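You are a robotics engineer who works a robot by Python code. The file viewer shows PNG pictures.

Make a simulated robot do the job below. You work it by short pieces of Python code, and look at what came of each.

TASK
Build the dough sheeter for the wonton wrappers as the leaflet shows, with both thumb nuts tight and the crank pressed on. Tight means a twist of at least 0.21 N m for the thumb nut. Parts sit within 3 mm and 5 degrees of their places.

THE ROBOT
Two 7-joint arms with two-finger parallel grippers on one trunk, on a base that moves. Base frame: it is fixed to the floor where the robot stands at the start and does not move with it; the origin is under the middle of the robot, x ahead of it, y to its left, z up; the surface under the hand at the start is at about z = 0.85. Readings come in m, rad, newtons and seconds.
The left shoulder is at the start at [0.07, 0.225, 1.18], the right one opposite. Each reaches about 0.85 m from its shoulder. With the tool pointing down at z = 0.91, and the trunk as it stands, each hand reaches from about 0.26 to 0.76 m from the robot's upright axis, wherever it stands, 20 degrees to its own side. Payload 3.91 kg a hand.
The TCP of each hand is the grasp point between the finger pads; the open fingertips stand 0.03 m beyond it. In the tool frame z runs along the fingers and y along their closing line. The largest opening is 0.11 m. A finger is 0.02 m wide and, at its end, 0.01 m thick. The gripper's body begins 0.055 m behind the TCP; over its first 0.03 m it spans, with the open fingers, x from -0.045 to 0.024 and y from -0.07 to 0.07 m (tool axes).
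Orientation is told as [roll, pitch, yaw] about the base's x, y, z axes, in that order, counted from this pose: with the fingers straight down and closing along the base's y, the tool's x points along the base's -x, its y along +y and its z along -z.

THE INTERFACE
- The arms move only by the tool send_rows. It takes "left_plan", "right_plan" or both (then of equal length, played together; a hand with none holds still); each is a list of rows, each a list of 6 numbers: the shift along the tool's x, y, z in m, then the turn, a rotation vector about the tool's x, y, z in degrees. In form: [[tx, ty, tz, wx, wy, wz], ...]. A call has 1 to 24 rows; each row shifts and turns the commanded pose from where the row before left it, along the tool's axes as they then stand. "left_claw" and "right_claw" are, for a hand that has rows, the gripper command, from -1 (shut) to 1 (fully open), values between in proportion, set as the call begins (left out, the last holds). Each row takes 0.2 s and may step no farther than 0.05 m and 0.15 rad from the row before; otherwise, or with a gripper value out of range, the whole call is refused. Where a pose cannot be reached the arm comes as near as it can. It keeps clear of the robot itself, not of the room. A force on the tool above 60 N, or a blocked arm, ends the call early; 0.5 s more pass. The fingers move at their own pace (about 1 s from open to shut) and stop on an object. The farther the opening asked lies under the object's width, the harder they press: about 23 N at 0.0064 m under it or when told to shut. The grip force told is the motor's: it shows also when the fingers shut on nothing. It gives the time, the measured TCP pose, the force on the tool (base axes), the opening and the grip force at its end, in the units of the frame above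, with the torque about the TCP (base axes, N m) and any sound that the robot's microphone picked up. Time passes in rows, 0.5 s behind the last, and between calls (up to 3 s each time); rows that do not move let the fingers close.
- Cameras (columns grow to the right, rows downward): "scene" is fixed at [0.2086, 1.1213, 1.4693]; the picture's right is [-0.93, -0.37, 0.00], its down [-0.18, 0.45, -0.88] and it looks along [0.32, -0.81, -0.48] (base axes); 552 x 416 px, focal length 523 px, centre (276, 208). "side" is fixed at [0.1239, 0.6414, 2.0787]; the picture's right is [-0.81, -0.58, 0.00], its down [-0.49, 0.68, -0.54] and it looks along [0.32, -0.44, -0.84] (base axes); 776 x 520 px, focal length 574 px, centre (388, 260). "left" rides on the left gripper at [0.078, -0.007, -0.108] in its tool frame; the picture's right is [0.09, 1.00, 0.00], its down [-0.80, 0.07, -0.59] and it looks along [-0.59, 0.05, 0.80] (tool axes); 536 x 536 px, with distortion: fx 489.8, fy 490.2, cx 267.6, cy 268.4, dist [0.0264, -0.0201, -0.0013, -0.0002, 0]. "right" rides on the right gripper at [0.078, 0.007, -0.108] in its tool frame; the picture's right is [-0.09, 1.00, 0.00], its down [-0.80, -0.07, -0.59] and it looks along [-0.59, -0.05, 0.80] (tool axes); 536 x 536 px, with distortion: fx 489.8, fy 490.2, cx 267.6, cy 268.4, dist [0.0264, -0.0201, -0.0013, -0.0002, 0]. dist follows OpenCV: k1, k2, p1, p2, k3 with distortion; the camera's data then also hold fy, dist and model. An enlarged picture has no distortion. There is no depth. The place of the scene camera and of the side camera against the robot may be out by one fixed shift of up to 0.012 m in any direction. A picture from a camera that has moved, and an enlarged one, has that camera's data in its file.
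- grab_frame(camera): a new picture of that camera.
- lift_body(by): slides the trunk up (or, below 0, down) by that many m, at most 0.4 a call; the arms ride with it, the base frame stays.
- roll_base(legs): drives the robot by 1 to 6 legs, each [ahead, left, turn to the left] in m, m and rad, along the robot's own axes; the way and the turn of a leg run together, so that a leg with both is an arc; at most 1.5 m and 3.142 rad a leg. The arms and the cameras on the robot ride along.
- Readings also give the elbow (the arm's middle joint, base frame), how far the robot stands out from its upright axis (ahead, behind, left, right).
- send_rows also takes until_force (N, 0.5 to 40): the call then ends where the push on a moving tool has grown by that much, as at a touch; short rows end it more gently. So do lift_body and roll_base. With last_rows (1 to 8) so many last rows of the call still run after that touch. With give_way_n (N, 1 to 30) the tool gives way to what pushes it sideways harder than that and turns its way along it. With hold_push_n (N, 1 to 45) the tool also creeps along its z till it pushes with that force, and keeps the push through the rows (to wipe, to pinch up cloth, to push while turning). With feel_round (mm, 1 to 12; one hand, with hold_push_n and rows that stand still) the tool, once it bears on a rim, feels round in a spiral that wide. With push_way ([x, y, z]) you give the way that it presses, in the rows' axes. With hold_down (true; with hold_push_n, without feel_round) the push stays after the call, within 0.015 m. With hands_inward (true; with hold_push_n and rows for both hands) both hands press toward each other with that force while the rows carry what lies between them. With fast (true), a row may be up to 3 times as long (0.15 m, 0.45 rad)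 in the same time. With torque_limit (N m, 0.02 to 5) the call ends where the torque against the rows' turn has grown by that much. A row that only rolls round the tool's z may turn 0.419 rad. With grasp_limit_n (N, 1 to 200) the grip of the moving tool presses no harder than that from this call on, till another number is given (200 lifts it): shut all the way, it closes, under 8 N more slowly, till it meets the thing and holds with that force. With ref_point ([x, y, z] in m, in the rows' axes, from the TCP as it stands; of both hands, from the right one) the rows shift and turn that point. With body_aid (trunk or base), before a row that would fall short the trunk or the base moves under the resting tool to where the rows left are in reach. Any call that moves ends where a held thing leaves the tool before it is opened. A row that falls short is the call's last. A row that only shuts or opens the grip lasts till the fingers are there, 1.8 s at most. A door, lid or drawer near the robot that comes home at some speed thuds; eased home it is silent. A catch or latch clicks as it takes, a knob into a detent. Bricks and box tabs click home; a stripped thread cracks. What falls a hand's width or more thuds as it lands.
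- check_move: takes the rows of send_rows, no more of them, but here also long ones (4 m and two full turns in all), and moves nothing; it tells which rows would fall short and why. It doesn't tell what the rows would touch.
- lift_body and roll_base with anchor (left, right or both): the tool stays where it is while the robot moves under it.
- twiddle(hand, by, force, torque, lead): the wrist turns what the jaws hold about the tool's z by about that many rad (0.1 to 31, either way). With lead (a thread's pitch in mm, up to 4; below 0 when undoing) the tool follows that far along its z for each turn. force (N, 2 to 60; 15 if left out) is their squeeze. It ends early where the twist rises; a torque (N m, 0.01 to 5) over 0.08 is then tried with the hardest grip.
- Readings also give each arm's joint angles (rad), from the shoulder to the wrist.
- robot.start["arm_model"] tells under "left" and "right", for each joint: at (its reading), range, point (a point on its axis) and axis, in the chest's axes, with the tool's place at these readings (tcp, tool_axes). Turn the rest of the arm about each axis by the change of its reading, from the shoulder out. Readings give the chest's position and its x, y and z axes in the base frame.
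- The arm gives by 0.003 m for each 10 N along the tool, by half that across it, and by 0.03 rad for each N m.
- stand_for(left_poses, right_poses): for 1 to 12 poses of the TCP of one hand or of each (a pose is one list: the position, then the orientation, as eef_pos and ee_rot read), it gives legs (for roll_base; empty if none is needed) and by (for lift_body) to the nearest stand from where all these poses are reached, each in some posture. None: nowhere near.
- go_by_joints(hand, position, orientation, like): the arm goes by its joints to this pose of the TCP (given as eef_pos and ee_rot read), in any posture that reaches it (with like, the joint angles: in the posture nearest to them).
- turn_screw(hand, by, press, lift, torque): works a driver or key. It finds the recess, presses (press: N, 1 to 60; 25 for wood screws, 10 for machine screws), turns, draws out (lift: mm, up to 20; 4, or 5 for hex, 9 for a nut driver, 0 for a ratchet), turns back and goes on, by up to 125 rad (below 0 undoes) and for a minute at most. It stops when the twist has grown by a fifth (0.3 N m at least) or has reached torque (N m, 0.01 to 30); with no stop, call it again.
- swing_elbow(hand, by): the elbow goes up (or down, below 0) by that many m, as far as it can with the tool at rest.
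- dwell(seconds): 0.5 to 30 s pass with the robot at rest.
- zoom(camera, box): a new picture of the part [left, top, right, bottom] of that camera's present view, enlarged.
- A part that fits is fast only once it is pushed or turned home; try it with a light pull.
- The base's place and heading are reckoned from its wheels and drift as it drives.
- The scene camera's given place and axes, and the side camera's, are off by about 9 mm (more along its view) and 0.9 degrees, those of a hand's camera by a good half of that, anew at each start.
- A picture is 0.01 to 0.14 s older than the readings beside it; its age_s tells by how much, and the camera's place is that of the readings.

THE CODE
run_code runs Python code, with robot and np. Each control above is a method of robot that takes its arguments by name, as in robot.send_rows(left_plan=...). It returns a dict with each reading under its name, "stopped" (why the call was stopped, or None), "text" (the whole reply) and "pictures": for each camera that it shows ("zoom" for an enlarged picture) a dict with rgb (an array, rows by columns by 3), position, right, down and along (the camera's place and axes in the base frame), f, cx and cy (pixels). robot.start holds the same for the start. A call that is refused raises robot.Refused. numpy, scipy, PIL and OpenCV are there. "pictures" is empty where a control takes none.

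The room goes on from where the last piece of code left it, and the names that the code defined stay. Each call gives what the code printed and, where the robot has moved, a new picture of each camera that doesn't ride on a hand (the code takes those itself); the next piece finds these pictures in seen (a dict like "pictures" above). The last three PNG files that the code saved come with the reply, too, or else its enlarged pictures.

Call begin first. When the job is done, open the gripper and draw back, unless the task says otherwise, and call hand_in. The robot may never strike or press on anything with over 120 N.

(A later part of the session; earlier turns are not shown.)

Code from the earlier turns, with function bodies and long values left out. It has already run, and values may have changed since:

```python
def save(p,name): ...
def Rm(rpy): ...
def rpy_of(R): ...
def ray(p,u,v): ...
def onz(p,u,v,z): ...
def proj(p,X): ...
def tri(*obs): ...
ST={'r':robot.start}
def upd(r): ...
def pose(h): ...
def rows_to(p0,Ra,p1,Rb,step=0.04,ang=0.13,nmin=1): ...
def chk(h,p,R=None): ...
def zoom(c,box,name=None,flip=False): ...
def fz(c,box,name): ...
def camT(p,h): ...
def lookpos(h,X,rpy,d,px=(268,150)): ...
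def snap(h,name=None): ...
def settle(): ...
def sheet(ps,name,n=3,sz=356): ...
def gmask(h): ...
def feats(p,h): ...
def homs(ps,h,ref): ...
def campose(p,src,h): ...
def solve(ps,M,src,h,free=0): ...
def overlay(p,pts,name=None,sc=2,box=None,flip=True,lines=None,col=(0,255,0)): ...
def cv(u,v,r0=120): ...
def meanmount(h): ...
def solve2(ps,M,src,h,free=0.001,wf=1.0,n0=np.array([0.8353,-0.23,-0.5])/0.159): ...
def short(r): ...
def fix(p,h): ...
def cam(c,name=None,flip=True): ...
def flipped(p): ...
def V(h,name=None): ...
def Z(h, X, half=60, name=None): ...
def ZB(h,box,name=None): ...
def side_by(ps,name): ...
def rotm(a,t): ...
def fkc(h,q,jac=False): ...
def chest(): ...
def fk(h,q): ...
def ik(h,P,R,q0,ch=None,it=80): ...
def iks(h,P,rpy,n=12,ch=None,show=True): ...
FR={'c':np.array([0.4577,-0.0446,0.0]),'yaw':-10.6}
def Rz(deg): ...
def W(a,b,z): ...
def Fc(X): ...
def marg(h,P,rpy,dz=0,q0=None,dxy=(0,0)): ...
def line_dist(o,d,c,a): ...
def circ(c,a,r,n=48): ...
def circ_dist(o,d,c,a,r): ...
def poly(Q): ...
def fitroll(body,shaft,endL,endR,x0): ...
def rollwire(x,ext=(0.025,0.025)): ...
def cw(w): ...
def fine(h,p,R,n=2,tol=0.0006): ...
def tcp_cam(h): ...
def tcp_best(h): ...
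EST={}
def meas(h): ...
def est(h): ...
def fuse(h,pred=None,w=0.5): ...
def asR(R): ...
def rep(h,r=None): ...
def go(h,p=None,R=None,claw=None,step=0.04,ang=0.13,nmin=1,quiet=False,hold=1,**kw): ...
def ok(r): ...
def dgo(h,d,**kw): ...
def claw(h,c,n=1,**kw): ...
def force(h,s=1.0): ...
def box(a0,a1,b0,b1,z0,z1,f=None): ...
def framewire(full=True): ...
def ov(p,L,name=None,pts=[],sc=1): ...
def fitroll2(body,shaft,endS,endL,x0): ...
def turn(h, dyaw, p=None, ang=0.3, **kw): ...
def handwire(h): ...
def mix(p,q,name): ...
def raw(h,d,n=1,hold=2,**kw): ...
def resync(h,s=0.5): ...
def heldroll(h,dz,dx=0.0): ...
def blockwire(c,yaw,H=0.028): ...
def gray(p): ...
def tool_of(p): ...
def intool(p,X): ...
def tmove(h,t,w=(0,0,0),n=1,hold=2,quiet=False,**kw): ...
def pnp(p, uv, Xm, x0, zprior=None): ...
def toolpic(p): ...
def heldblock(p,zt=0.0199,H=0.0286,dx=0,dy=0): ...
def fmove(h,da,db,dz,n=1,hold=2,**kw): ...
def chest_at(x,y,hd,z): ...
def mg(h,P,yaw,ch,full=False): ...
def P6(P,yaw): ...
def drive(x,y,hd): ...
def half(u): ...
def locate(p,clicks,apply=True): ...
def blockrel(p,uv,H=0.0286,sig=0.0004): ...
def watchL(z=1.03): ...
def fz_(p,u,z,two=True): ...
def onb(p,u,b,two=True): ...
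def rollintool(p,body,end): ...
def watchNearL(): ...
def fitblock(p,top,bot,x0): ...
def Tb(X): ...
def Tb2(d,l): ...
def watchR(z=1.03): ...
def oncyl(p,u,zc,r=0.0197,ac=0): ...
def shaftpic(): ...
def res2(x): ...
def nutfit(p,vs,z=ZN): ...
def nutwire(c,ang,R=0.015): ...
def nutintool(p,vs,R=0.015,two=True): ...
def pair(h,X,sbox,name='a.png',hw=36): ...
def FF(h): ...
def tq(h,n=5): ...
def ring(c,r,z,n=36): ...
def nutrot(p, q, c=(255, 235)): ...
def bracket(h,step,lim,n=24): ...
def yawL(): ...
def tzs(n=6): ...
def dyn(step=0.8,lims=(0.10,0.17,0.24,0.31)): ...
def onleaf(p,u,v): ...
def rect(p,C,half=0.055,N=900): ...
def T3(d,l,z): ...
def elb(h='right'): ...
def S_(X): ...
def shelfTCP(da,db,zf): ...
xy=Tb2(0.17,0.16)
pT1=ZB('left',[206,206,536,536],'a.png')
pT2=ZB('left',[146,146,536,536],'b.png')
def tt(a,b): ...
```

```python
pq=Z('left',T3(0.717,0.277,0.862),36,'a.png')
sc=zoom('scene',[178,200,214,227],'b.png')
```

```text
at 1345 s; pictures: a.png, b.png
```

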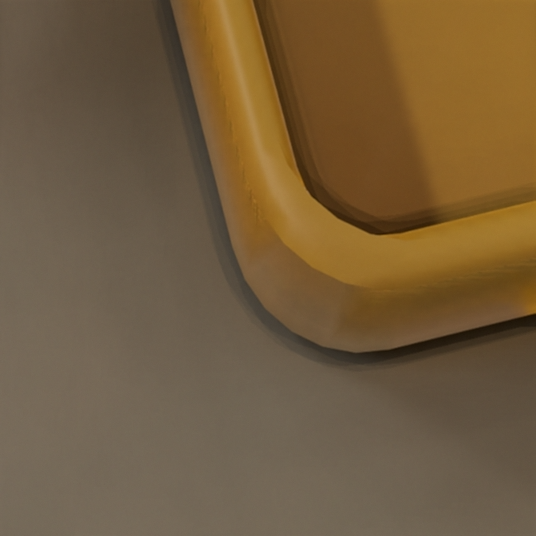

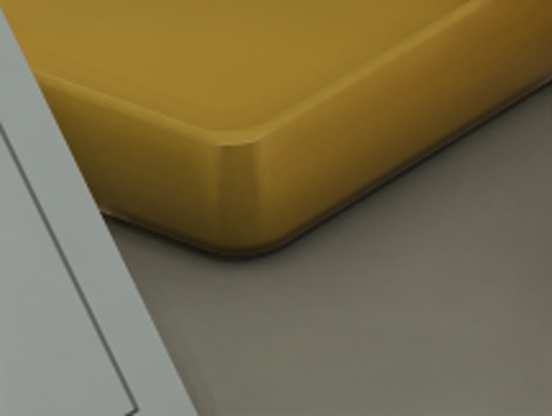

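```python
b0=onz(sc,240,254,0.8505)
for h in (0.016,0.018,0.020,0.022): print(h,proj(sc,b0+[0,0,h]))
def TT(p,u,v,z): return (Rz(12.7)@onz(p,u,v,z))[:2].round(4)
for zt in (0.869,0.872):
    print(zt,'front: bottom',TT(pq,172,5,0.851),TT(pq,232,245,0.851),'top outer',TT(pq,200,5,zt),TT(pq,262,215,zt),'top inner',TT(pq,254,5,zt),TT(pq,296,165,zt))
    print('   right: bottom',TT(pq,400,347,0.851),TT(pq,530,316,0.851),'top outer',TT(pq,400,289,zt),TT(pq,530,262,zt),'top inner',TT(pq,400,232,zt),TT(pq,530,203,zt))
print(Tb(pq['position']))
```

```text
0.016 [232.0163 163.5946]
0.018 [231.0206 152.255 ]
0.02 [230.0233 140.8976]
0.022 [229.0245 129.5224]
0.869 front: bottom [0.7258 0.271 ] [0.7259 0.2555] top outer [0.7254 0.2658] [0.726 0.253] top inner [0.7287 0.2651] [0.7288 0.2553]
   right: bottom [0.7348 0.2473] [0.7435 0.2473] top outer [0.733  0.2472] [0.7411 0.247 ] top inner [0.7339 0.2503] [0.7421 0.2502]
0.872 front: bottom [0.7258 0.271 ] [0.7259 0.2555] top outer [0.7251 0.265 ] [0.7256 0.2523] top inner [0.7283 0.2643] [0.7284 0.2547]
   right: bottom [0.7348 0.2473] [0.7435 0.2473] top outer [0.7325 0.2466] [0.7405 0.2464] top inner [0.7334 0.2497] [0.7415 0.2496]
[0.689 0.227 1.105]
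at 1345 s; pictures: none, as the robot has not moved
```

```python
zt=0.870
for nm,p,pts in [('front outer',pT2,[(152.5,182),(222,455)]),('front inner',pT2,[(159,182),(229,450)]),('right inner',pT2,[(255,462),(535,394)]),('left outer',pT2,[(168,163),(392,123)]),('back outer',pT1,[(272,68),(398,177)]),('left outer',pT1,[(56,195),(250,66)]),('front inner',pT1,[(56,216),(246,440)]),('right inner',pT1,[(262,438),(432,286)])]:
    print('  ',nm,[tuple(float(x) for x in TT(p,u,v,zt)) for u,v in pts])
Gt=Rz(-12.7)@np.array([0.7270,0.3175,0.8855]); print(Gt,Tb(Gt))
yawT=77.3
go('left',Gt+[0,0,0.085],(0,0,yawT),claw=cw(0.018),step=0.012)
go('left',Gt+[0,0,0.045],(0,0,yawT),step=0.008,until_force=3)
print(ST['r']['left_joint angles'])
pz=ZB('left',[136,170,436,470],'a.png'); sc=zoom('scene',[150,110,290,230],'b.png')
```

```text
front outer [(0.7251, 0.3669), (0.7256, 0.2543)]
   front inner [(0.7278, 0.3663), (0.7283, 0.2554)]
   right inner [(0.7356, 0.25), (0.8365, 0.2507)]
   left outer [(0.7337, 0.3754), (0.8378, 0.376)]
   back outer [(0.8557, 0.3678), (0.8556, 0.2917)]
   left outer [(0.7339, 0.3743), (0.8482, 0.3751)]
   front inner [(0.728, 0.3662), (0.729, 0.254)]
   right inner [(0.7339, 0.2511), (0.8268, 0.2508)]
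[0.779  0.1499 0.8855] [0.715 0.343 0.886]
left pos [0.7794 0.1498 0.97  ] rpy [-0.  -0.1 77.1] F [-0.8, 0.4, 0.4] T [-0.02, 0.01, 0.01] w 0.0181 gf 0.0 stop None t 1346.5
left pos [0.7791 0.1491 0.9305] rpy [-0.1  0.2 77.1] F [0.5, -0.4, 0.1] T [0.0, 0.04, 0.01] w 0.0181 gf 0.0 stop None t 1348.6
[1.405, 0.363, -2.194, 1.1, -0.88, 0.145, -2.264]
at 1349 s; pictures: scene, side, a.png, b.png
```

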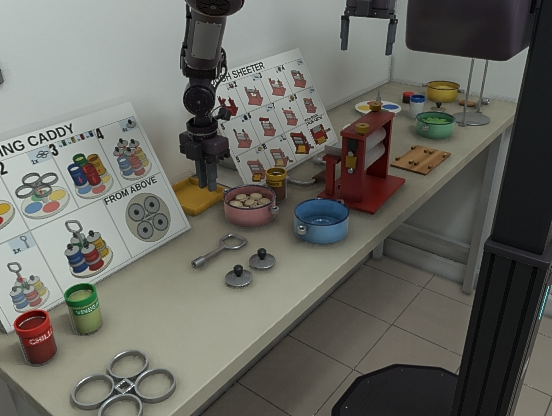

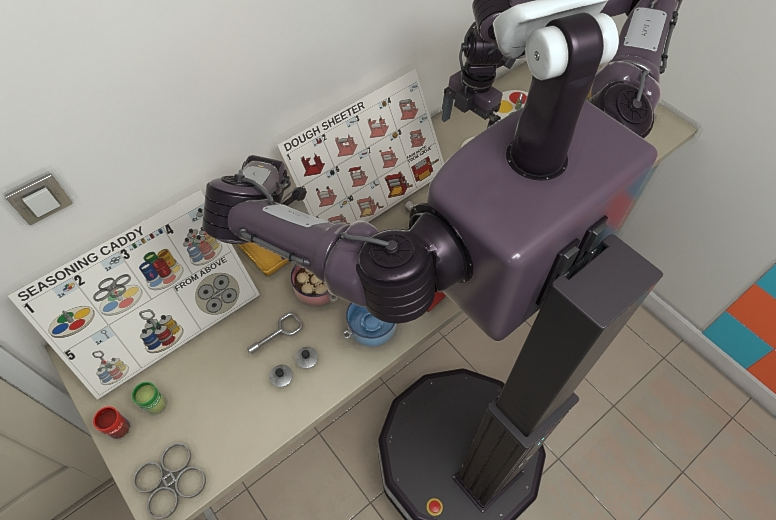

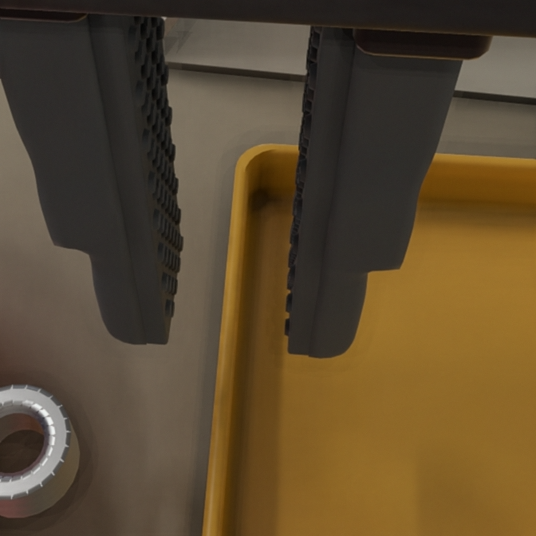

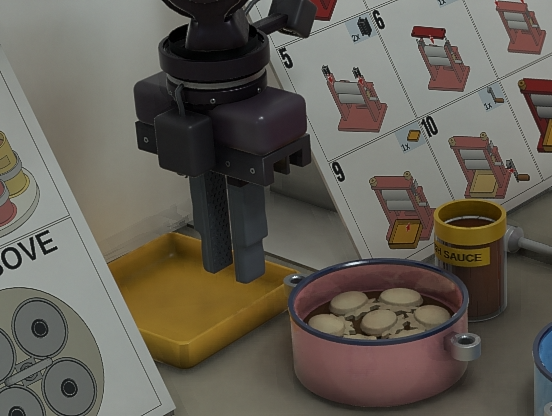

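```python
Pz_,Rz_=tool_of(pz)
for u,v in [(246,190),(221,535)]: print('inner top',(Rz_.T@(onz(pz,u,v,0.870)-Pz_)).round(4))
for u,v in [(233,190),(203,535)]: print('outer',(Rz_.T@(onz(pz,u,v,0.870)-Pz_)).round(4))
print('ring',(Rz_.T@(onz(pz,68,440,0.892)-Pz_)).round(4),(Rz_.T@(onz(pz,30,386,0.892)-Pz_)).round(4))
```

```text
inner top [-0.0448  0.0005  0.0603]
inner top [ 0.0308 -0.0006  0.0607]
outer [-0.0446  0.0035  0.0603]
outer [0.0311 0.0026 0.0606]
ring [0.0236 0.025  0.0386] [0.0149 0.0333 0.0385]
at 1349 s; pictures: none, as the robot has not moved
```

```python
tmove('left',[0,0.0014,0.036],[0,0,-0.75],n=6,until_force=3)
r=tmove('left',[0,0,0.013],n=12,until_force=3)
pz=ZB('left',[136,170,436,470],'a.png'); sc=zoom('scene',[150,110,290,230],'b.png')
```

```text
left pos [0.7777 0.1495 0.8943] rpy [-0.   0.2 78. ] F [-0.01, -0.24, 0.03] T [-0.03, -0.02, 0.03] w 0.0181 gf 0.1 stop None t 1350.7
left pos [0.7789 0.1478 0.8831] rpy [-0.1  0.1 78.1] F [-0.1, -0.2, 0.1] T [-0.01, -0.02, 0.02] w 0.0181 gf 0.0 stop stopped in row 12 (left hand): the force on the tool changed by as much as was asked; the commanded pose now lies on the row's line, as far along as the tool got t 1353.6
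   !! stopped in row 12 (left hand): the force on the tool changed by as much as was asked; the commanded pose now lies on the row's line, as far along as the tool got
at 1354 s; pictures: scene, side, a.png, b.png
```

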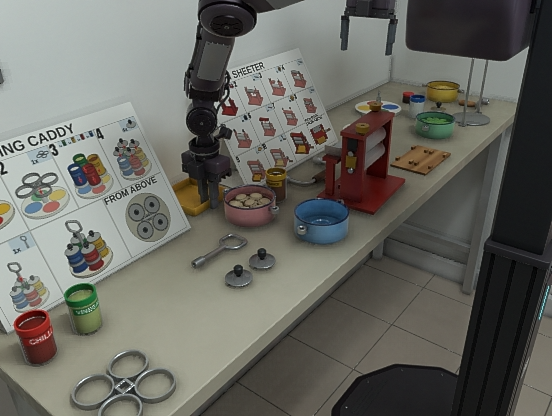

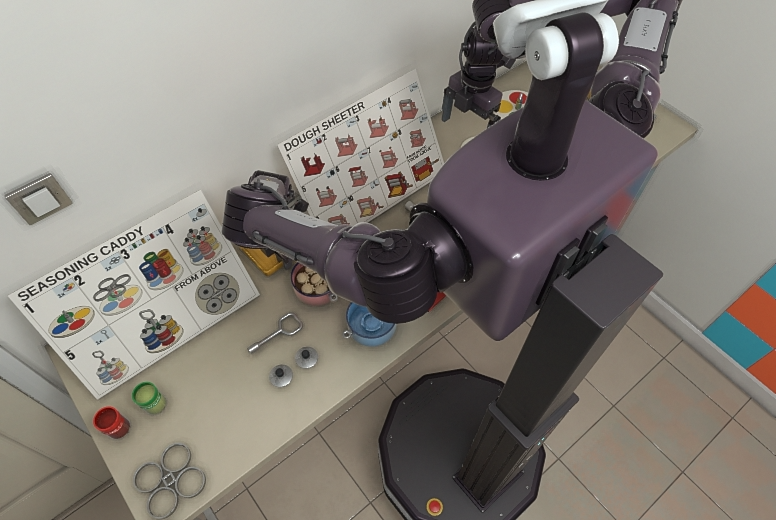

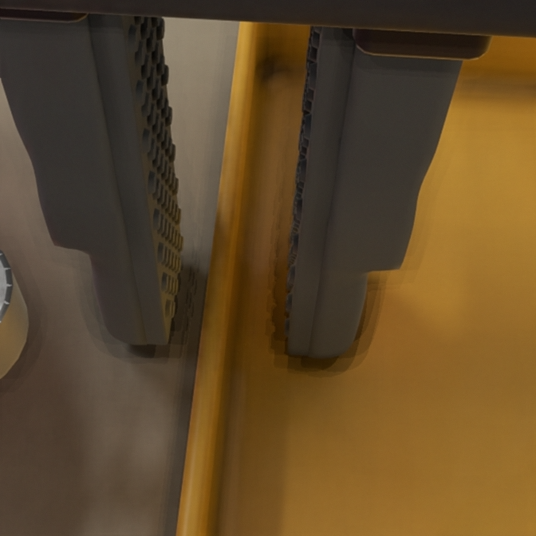

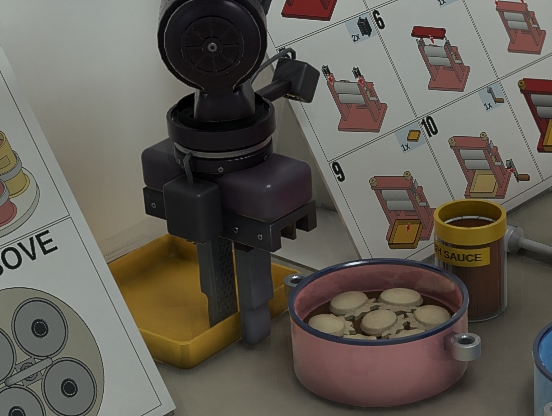

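```python
Pz_,Rz_=tool_of(pz)
w=[(Rz_.T@(onz(pz,u,v,0.870)-Pz_)) for u,v in [(239,25),(177,535)]]; print(np.round(w,4))
yc=np.interp(0,[w[0][0],w[1][0]],[w[0][1],w[1][1]])-0.0016; print('wall centre y',yc)
tmove('left',[0,yc,-0.002])
claw('left',-1,5)
pG=ZB('left',[136,136,536,536],'a.png')
tmove('left',[0,0,-0.015],n=5)
print(force('left',1.0))
pH=ZB('left',[136,136,536,536],'b.png'); sc=zoom('scene',[150,110,290,230],'c.png')
```

```text
[[-0.0486  0.0026  0.0125]
 [ 0.0434  0.0032  0.0126]]
wall centre y 0.0013541132805689126
left pos [0.7773 0.1503 0.8864] rpy [-0.1  0.2 78.1] F [0.0, 0.14, -0.02] T [-0.02, -0.03, 0.04] w 0.0181 gf 0.1 stop None t 1354.3
left pos [0.7772 0.1496 0.8859] rpy [-0.   0.1 78.1] F [-0.08, 0.02, 0.02] T [-0.01, 0.0, -0.02] w 0.0019 gf 23.4 stop None t 1355.9
left pos [0.7773 0.1499 0.9011] rpy [ 0.   0.1 78.2] F [-0.08, -0.03, -0.81] T [0.01, 0.04, -0.02] w 0.002 gf 23.4 stop None t 1357.6
left mean F [0.06, 0.02, -0.82] T [0.03, 0.08, -0.02] w 0.002
[ 0.06  0.02 -0.82]
at 1359 s; pictures: scene, side, a.png, b.png, c.png
```

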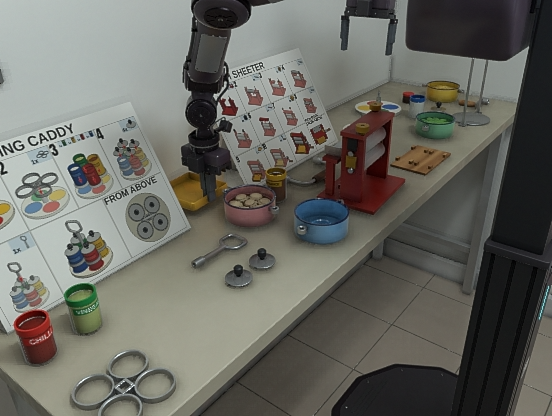

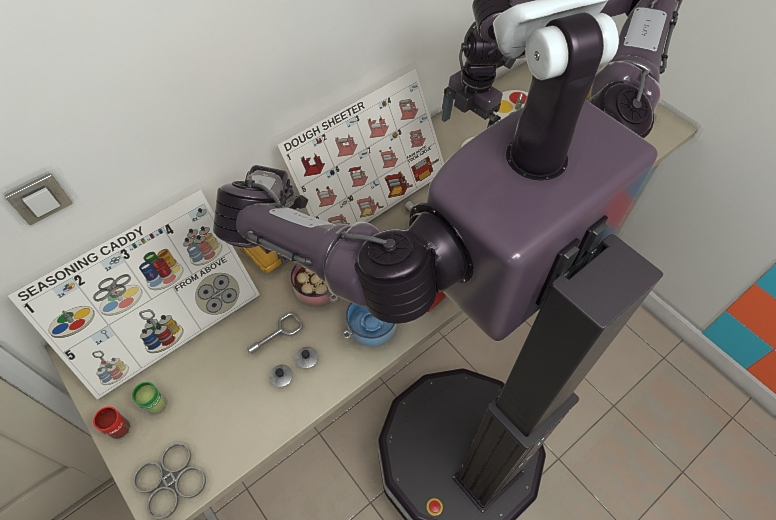

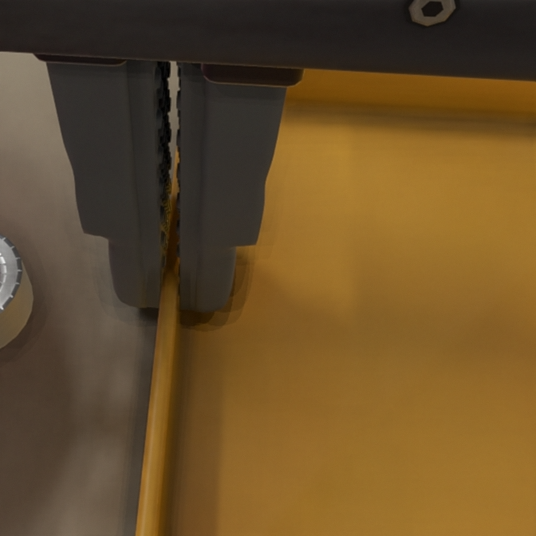

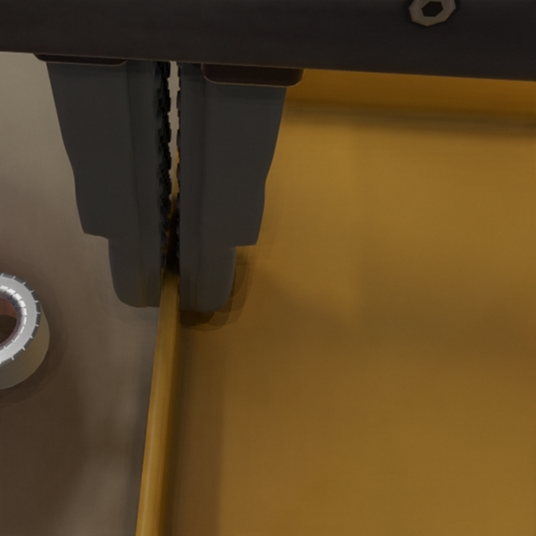

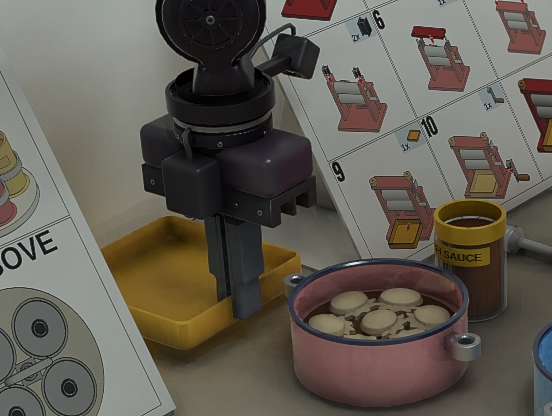

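```python
PG_,RG_=tool_of(pG)
TC=Rz(-12.7)@np.array([(0.7253+0.8556)/2,(0.247+0.3752)/2,0.8505]); TRY=RG_.T@(TC-PG_); print('tray bottom centre in tool',TRY)
P,R=pose('left'); t=Tb(P)
go('left',T3(t[0]-0.005,t[1],0.93),(0,0,78.1),step=0.007,until_force=3)
go('left',T3(t[0]-0.012,t[1],1.0),(0,0,78.1),step=0.01)
go('left',T3(0.56,t[1],1.03),(0,0,78.1),step=0.015)
print(ST['r']['left_joint angles'])
for (d,l,hd) in [(-0.05,-0.05,-12),(-0.1,-0.05,-12),(-0.05,0.05,-12),(-0.1,0.05,-12),(-0.1,-0.1,-12)]:
    for z in (1.43,1.35):
        ch=chest_at(*Tb2(d,l)[:2],hd,z)
        print((d,l,hd,z),[mg('left',W(a,0.005,zz),79.1,ch) for a,zz in [(-0.18,1.03),(-0.18,0.905),(-0.09,0.905)]])
pH=ZB('left',[136,136,536,536],'b.png')
```

```text
tray bottom centre in tool [ 0.0058 -0.0648  0.0349]
left pos [0.7723 0.1508 0.9297] rpy [ 0.1  0.1 78.2] F [-0.4, -0.1, -1.9] T [-0.03, 0.05, -0.01] w 0.002 gf 23.0 stop None t 1360.2
left pos [0.7635 0.1505 1.0002] rpy [-0.2 -0.2 78. ] F [-0.6, -0.1, -1.3] T [0.02, 0.01, 0.02] w 0.002 gf 22.8 stop None t 1362.2
left pos [0.6312 0.1907 1.0309] rpy [ 0.3  0.2 78.1] F [0.2, 0.2, -1.2] T [0.0, 0.02, 0.03] w 0.002 gf 23.1 stop None t 1364.8
[1.646, 0.771, -2.152, 1.974, -1.056, -0.148, -1.939]
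(-0.05, -0.05, -12, 1.43) [0.35, 0.37, 0.39]
(-0.05, -0.05, -12, 1.35) [0.28, 0.35, 0.36]
(-0.1, -0.05, -12, 1.43) [0.35, 0.38, 0.39]
(-0.1, -0.05, -12, 1.35) [0.38, 0.36, 0.36]
(-0.05, 0.05, -12, 1.43) [0.43, 0.44, 0.43]
(-0.05, 0.05, -12, 1.35) [0.47, 0.42, 0.41]
(-0.1, 0.05, -12, 1.43) [0.43, 0.44, 0.36]
(-0.1, 0.05, -12, 1.35) [0.46, 0.42, 0.41]
(-0.1, -0.1, -12, 1.43) [0.34, 0.38, 0.38]
(-0.1, -0.1, -12, 1.35) [0.35, 0.35, 0.35]
at 1365 s; pictures: scene, side, b.png
```

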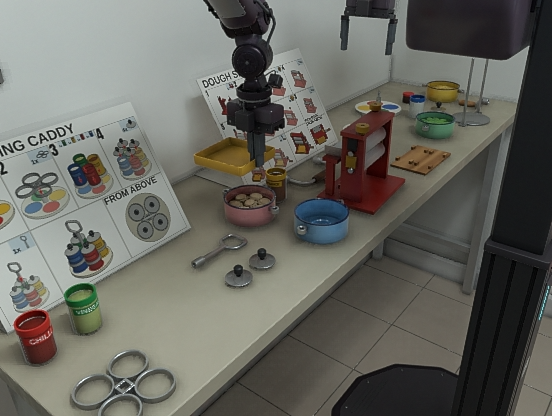

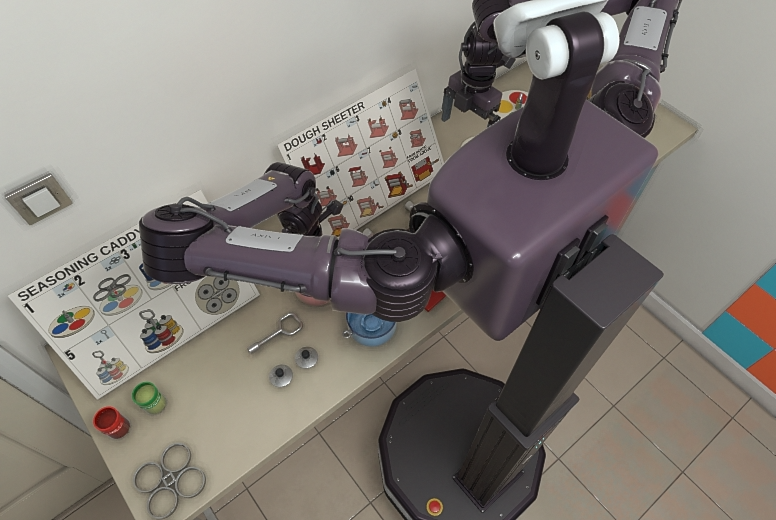

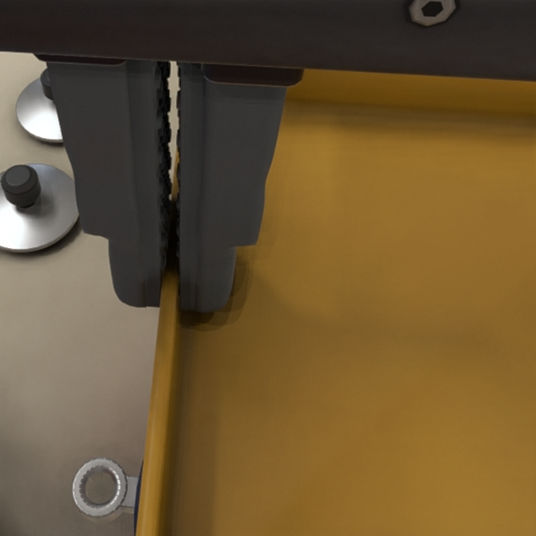

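```python
xy=Tb2(-0.09,0.16); drive(xy[0],xy[1],-13); EST.clear()
P,R=pose('left'); print(Tb(P),Fc(P))
go('left',W(-0.19,Fc(P)[1]-0.05,1.03),(0,0,79.1),step=0.015)
xy=Tb2(-0.09,0.02); drive(xy[0],xy[1],-13); EST.clear()
P,R=pose('left'); print(Tb(P),Fc(P))
go('left',W(-0.19,0.006,1.03),(0,0,79.1),step=0.012)
print(ST['r']['left_joint angles'],Fc(ST['r']['right_eef_pos']))
pl=V('left','a.png'); pr=V('right','b.png')
```

```text
[-0.0429, 0.1777, -0.222] None
left pos [0.382  0.276  1.0304] rpy [-0.1  0.2 80.3] F [-0.4, 0.4, 0.2] T [0.02, 0.1, -0.02] w 0.002 gf 22.9 stop None t 1367.6
right pos [ 0.2812 -0.1528  1.1801] rpy [ 0.  -4.9 81.8] F [0.7, -0.3, -0.9] T [0.0, -0.02, -0.02] w 0.11 gf 0.1 stop None t 1367.6
[0.298 0.364 1.03 ] [-0.1337  0.3105  1.0301]
left pos [0.3159 0.238  1.0311] rpy [ 0.   0.  79.3] F [-0.9, -0.3, -1.5] T [0.01, 0.06, 0.0] w 0.002 gf 23.5 stop None t 1369.1
[-0.0809, 0.0436, -0.224] None
left pos [0.2778 0.1027 1.0306] rpy [-0.3 -0.1 78.9] F [-0.4, 0.8, -0.5] T [0.0, 0.05, 0.0] w 0.002 gf 23.3 stop None t 1371.1
right pos [ 0.242  -0.2905  1.1797] rpy [ 0.  -5.  81.7] F [0.3, 0.5, 0.2] T [0.0, 0.05, -0.03] w 0.11 gf 0.1 stop None t 1371.1
[0.242 0.17  1.031] [-0.2032  0.1205  1.0309]
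left pos [ 0.2677 -0.0119  1.0308] rpy [-0.1  0.  79. ] F [-0.5, 1.1, -0.5] T [-0.02, 0.07, 0.01] w 0.002 gf 22.6 stop None t 1373.8
[1.515, 0.269, -1.983, 1.878, -1.175, -0.183, -1.524] [-0.1636 -0.2694  1.1797]
at 1374 s; pictures: scene, side, a.png, b.png
```

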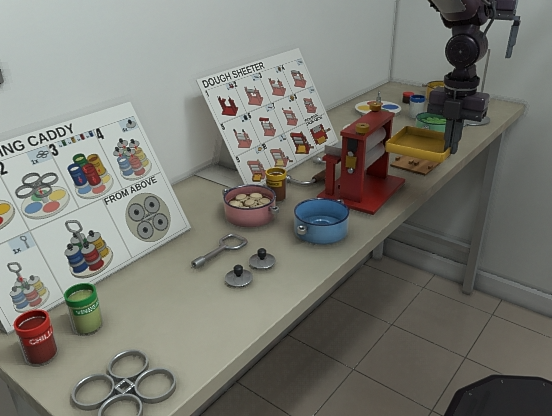

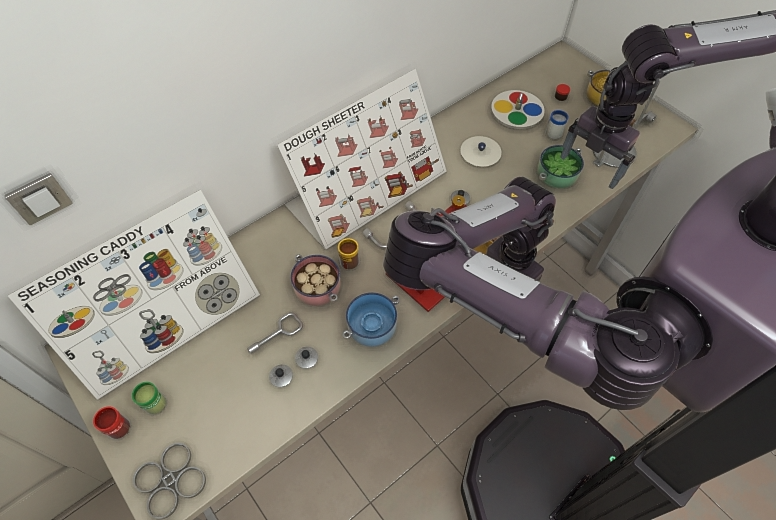

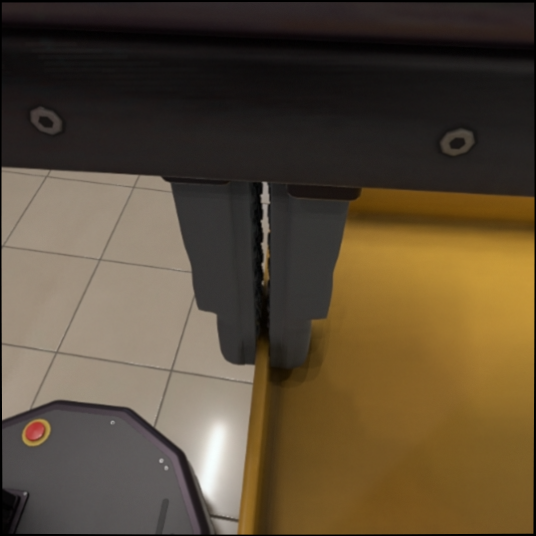

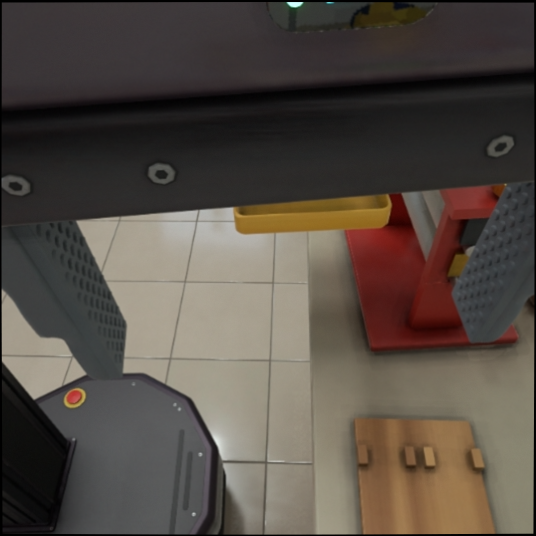

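```python
go('left',W(-0.19,0.006,0.913),(0,0,79.1),step=0.01,until_force=3)
tp=W(-0.11,-0.225,1.0)
print(chk('right',tp+[0,0,0.08],(0,-15,45))['text'])
go('right',tp+[0,-0.02,0.09],(0,-15,45),step=0.025)
go('right',tp,(0,-15,45),step=0.02)
pr=V('right'); ov(pr,framewire(False),'a.png',sc=2) if True else None
pl=V('left','b.png')
```

```text
left pos [ 0.2682 -0.0123  0.9131] rpy [ 0.3  0.2 79.3] F [-0.3, 0.2, -0.6] T [-0.01, 0.02, -0.05] w 0.002 gf 23.0 stop None t 1379.1
every row is in reach
every row is in reach
right pos [ 0.3034 -0.275   1.0901] rpy [  0.1 -15.1  44.8] F [0.3, 0.8, 0.1] T [0.01, -0.01, 0.03] w 0.11 gf 0.1 stop None t 1380.9
right pos [ 0.303  -0.2541  1.0001] rpy [ -0.1 -14.9  45. ] F [-0.7, 0.1, 0.7] T [-0.03, 0.01, -0.02] w 0.11 gf 0.0 stop None t 1382.5
at 1383 s; pictures: scene, side, a.png, b.png
```

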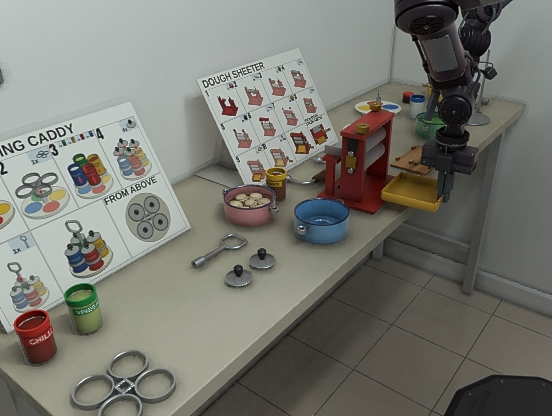

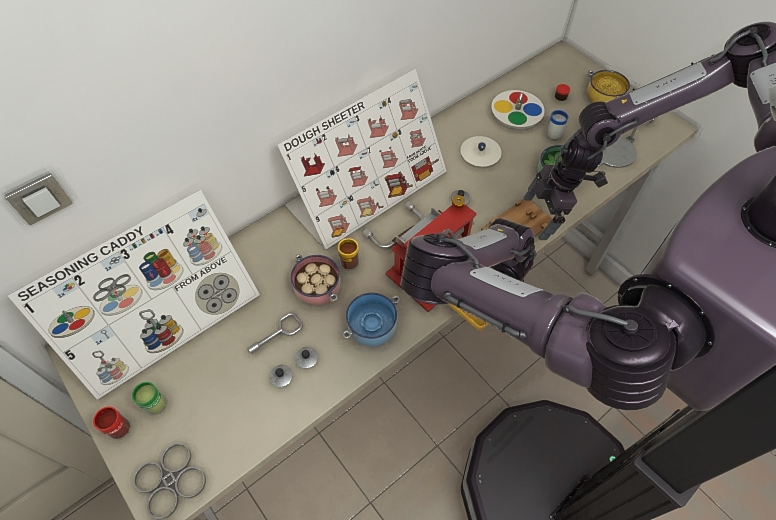

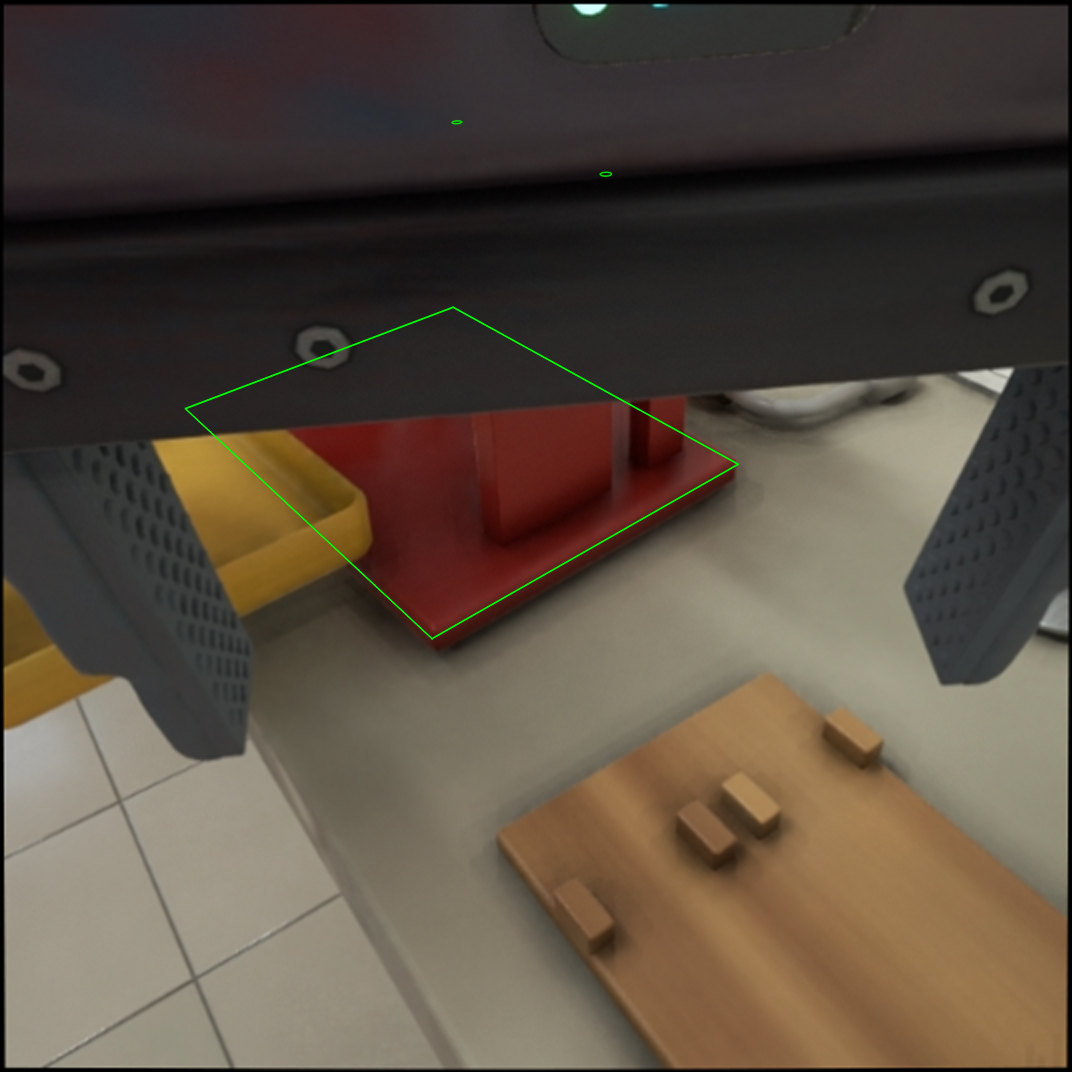

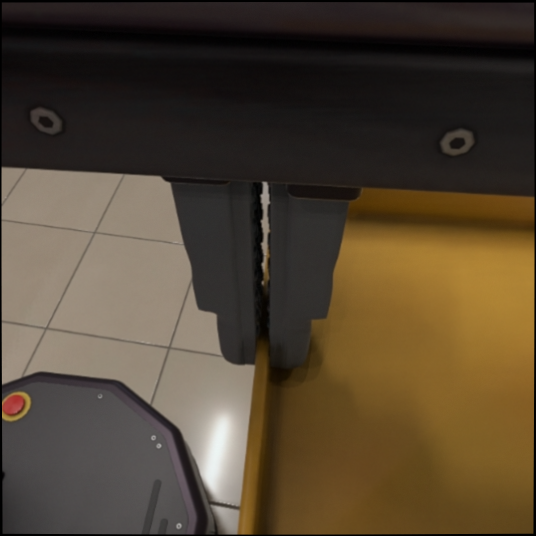

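```python
go('right',W(-0.12,-0.215,0.985),(0,-33,50),step=0.02)
pr=V('right'); ov(pr,framewire(True),'a.png',sc=2)
sc=zoom('scene',[340,160,450,225],'b.png')
```

```text
right pos [ 0.296  -0.2425  0.9848] rpy [  0.  -33.1  50. ] F [0.0, 0.5, 0.5] T [0.02, 0.01, 0.04] w 0.11 gf 0.0 stop None t 1383.7
at 1384 s; pictures: scene, side, a.png, b.png
```

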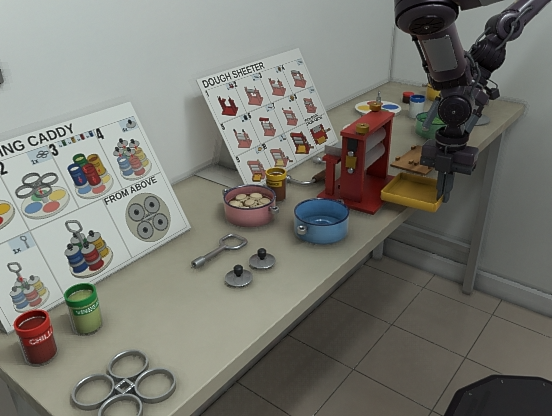

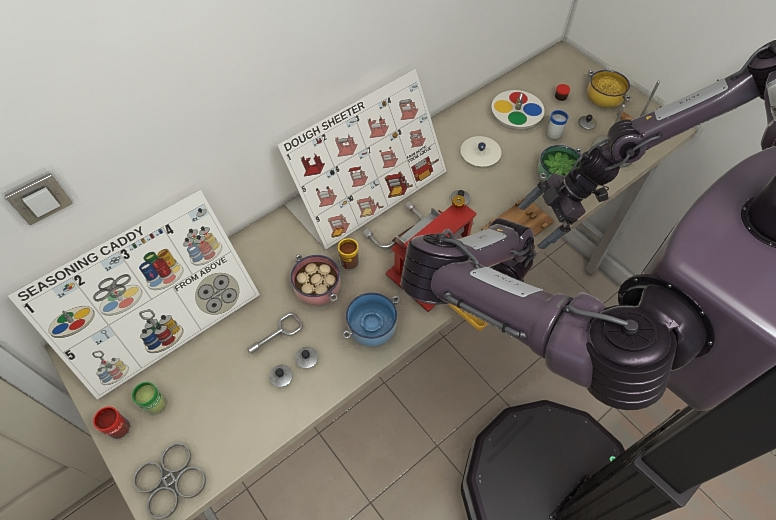

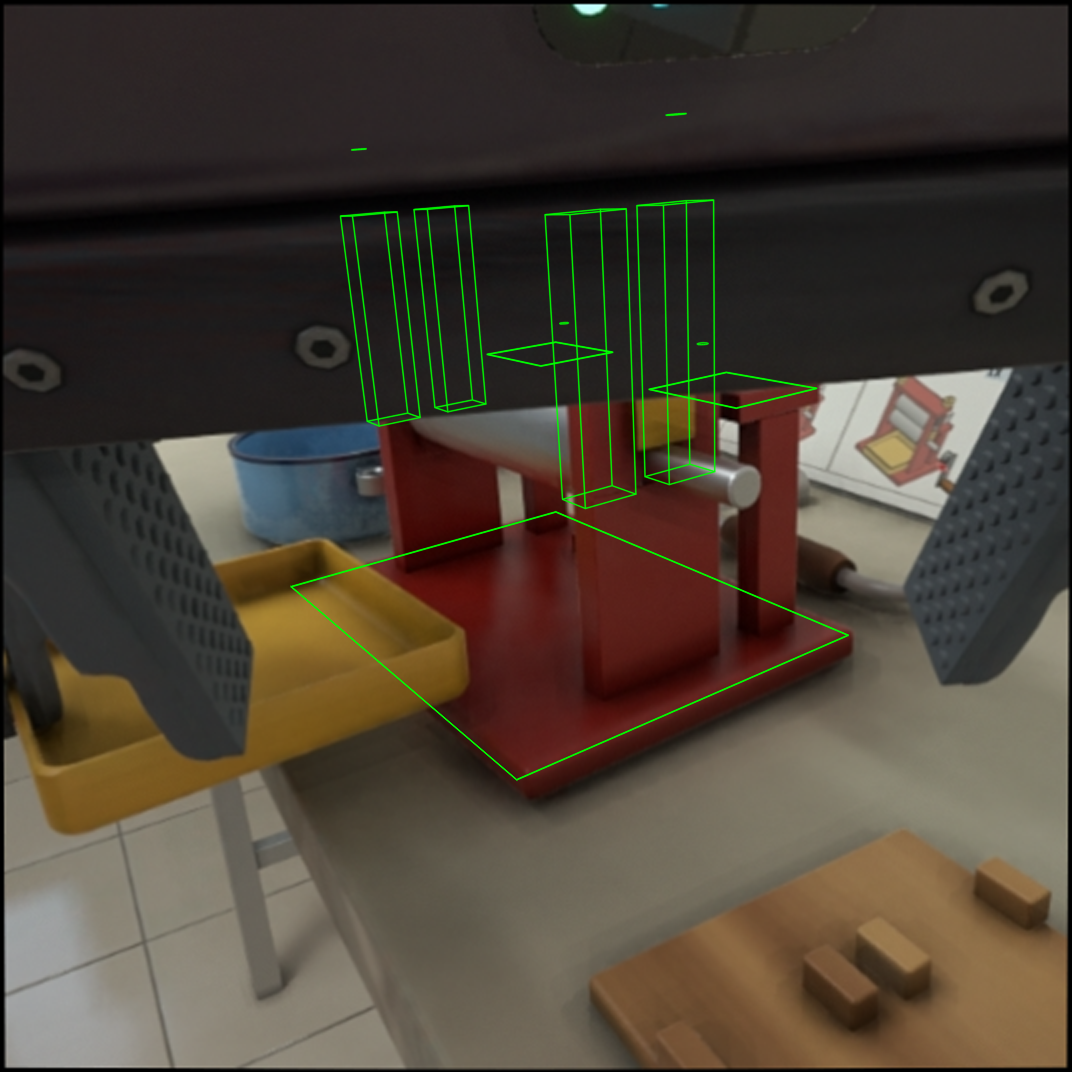

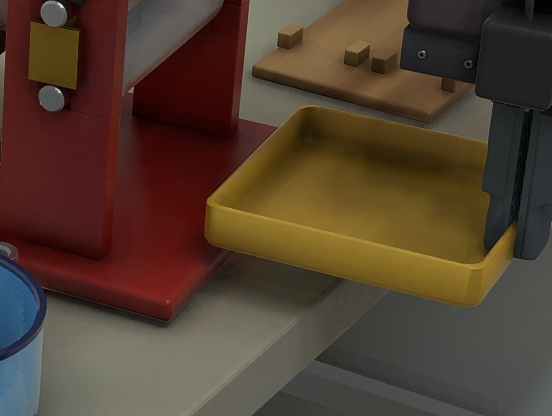

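```python
from scipy.optimize import least_squares
def fitframe(obs,apply=False):
    def f(x):
        out=[]
        for p,(a,b,z),uv in obs:
            zz=z if z is not None else 0.866+x[3]
            X=W(x[0],x[1],0)+Rz(FR['yaw']+x[2]*100)@np.array([a,b,0]); X[2]=zz
            out+=list(np.array(proj(p,X))-np.array(uv))
        return np.array(out+[x[2]*100/0.5])
    s=least_squares(f,np.zeros(4),x_scale=1e-3); print('da,db',s.x[:2].round(4),'dyaw',round(s.x[2]*100,2),'zb',round(0.866+s.x[3],4),'res',s.fun.round(1))
    if apply:
        c=W(s.x[0],s.x[1],0); FR['c']=np.array([c[0],c[1],0]); FR['yaw']+=s.x[2]*100
    return s.x
obs=[(pr,(-0.027,-0.0825,None),half((606,698))),(pr,(0.027,-0.0825,None),half((718,654))),(pr,(-0.027,0.070,None),half((407,572))),(pr,(0.027,0.070,None),half((502,543))),(pr,(0.076,-0.082,0.9585),half((823,388))),(pr,(0.037,-0.082,0.9585),half((741,406))),(pr,(-0.027,-0.070,None),half((587,688)))]
x=fitframe(obs,True)
zr=ST['r']['left_eef_pos'][2]-0.0349+0.0196; print('rim z',zr)
for nm,uv in {'right wall top outer A':(70,769),'B':(445,642),'left wall top outer A':(218,566),'B ':(310,540),'back wall outer A':(332,543),'B  ':(458,626)}.items(): print(nm,Fc(onz(pr,*half(uv),zr)))
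P,R=pose('left'); print('tray centre by tool',Fc(P+R@TRY))
```

```text
da,db [0.004  0.0004] dyaw 0.11 zb 0.8679 res [-0.7  1.6  2.3 -0.8 -1.2 -0.1  0.9 -0.1 -0.3 -1.9  1.  -1.2 -2.1 -0.5  0.2]
rim z 0.8989999999999999
right wall top outer A [-0.1862 -0.0637  0.899 ]
B [-0.0748 -0.064   0.899 ]
left wall top outer A [-0.1121  0.0562  0.899 ]
B  [-0.0727  0.0584  0.899 ]
back wall outer A [-0.0671  0.0482  0.899 ]
B   [-0.0659 -0.0565  0.899 ]
tray centre by tool [-0.1293 -0.0007  0.879 ]
at 1384 s; pictures: none, as the robot has not moved
```

```python
go('left',W(-0.185,0.0065,0.9075),(0,0,90+FR['yaw']),step=0.004,until_force=2.5)
r=fmove('left',0.05,0,0,n=12,until_force=2.5)
print(FF('left'),Fc(ST['r']['left_eef_pos']))
pr=ZB('right',[100,200,400,430],'a.png')
sc=zoom('scene',[335,160,435,225],'b.png'); pl=V('left','c.png')
```

```text
left pos [ 0.2767 -0.013   0.9076] rpy [ 0.1 -0.1 79. ] F [1.2, 0.6, -1.1] T [-0.01, 0.03, 0.03] w 0.002 gf 22.9 stop None t 1384.7
left pos [ 0.3262 -0.0225  0.9073] rpy [ 0.1 -0.1 78.9] F [0.06, 0.06, -0.41] T [-0.01, 0.05, -0.03] w 0.002 gf 23.2 stop None t 1387.7
[ 0.05  0.07 -0.41] [-0.1346  0.007   0.9075]
at 1388 s; pictures: scene, side, a.png, b.png, c.png
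```

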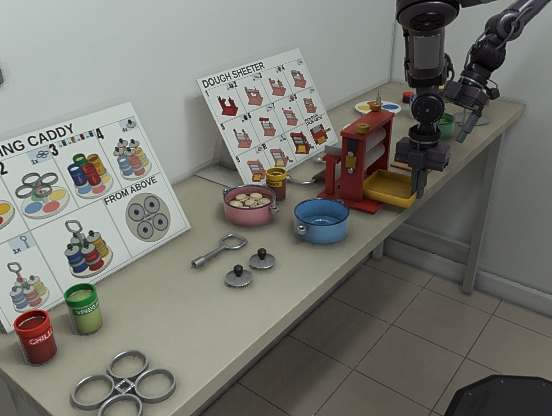

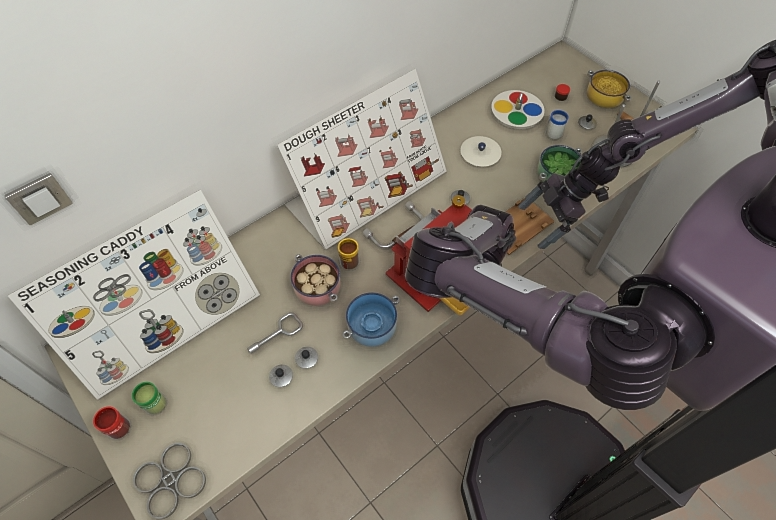

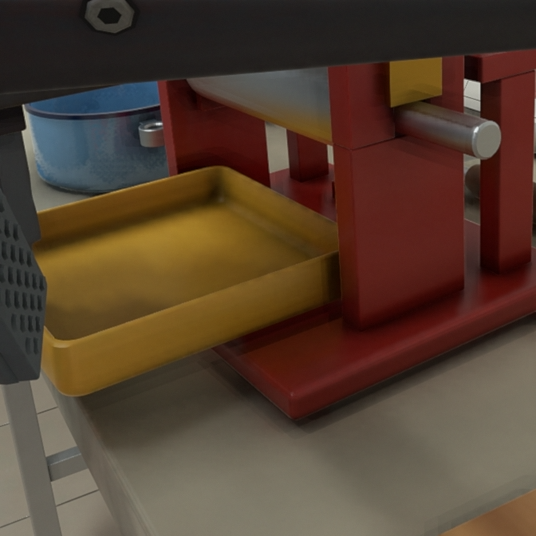

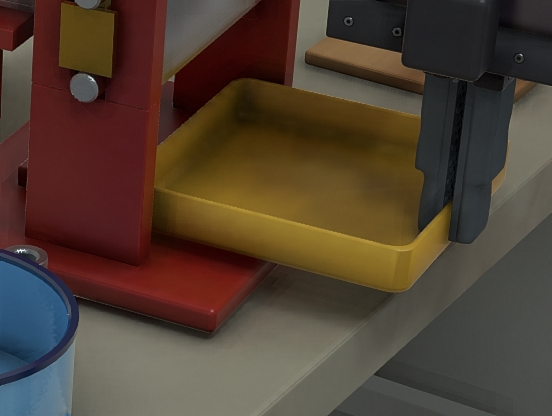

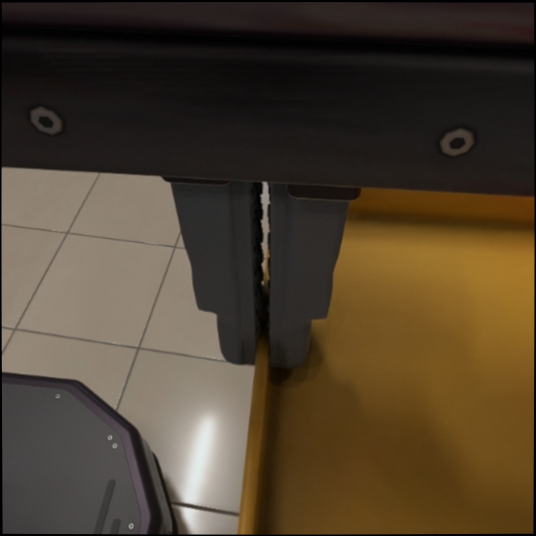

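```python
r=fmove('left',0.034,0,0,n=10,until_force=2.5)
r=fmove('left',0,0,-0.010,n=10,until_force=2.0)
print(FF('left'),Fc(ST['r']['left_eef_pos']))
pr=ZB('right',[130,250,330,430],'a.png')
sc=zoom('scene',[345,172,415,222],'b.png'); zoom('scene',[335,90,445,215],'c.png')
```

```text
left pos [ 0.3598 -0.0289  0.9077] rpy [ 0.  -0.1 78.9] F [-0.18, 0.2, -0.92] T [0.0, 0.06, 0.04] w 0.002 gf 23.0 stop None t 1390.3
left pos [ 0.3598 -0.0295  0.9015] rpy [ 0.1  0.  78.9] F [-0.8, 0.2, 0.2] T [-0.04, 0.03, 0.01] w 0.0019 gf 23.5 stop stopped in row 8 (left hand): the force on the tool changed by as much as was asked; the commanded pose now lies on the row's line, as far along as the tool got t 1392.3
   !! stopped in row 8 (left hand): the force on the tool changed by as much as was asked; the commanded pose now lies on the row's line, as far along as the tool got
[-0.82  0.05  0.2 ] [-0.1021  0.0061  0.901 ]
at 1392 s; pictures: scene, side, a.png, b.png, c.png
```

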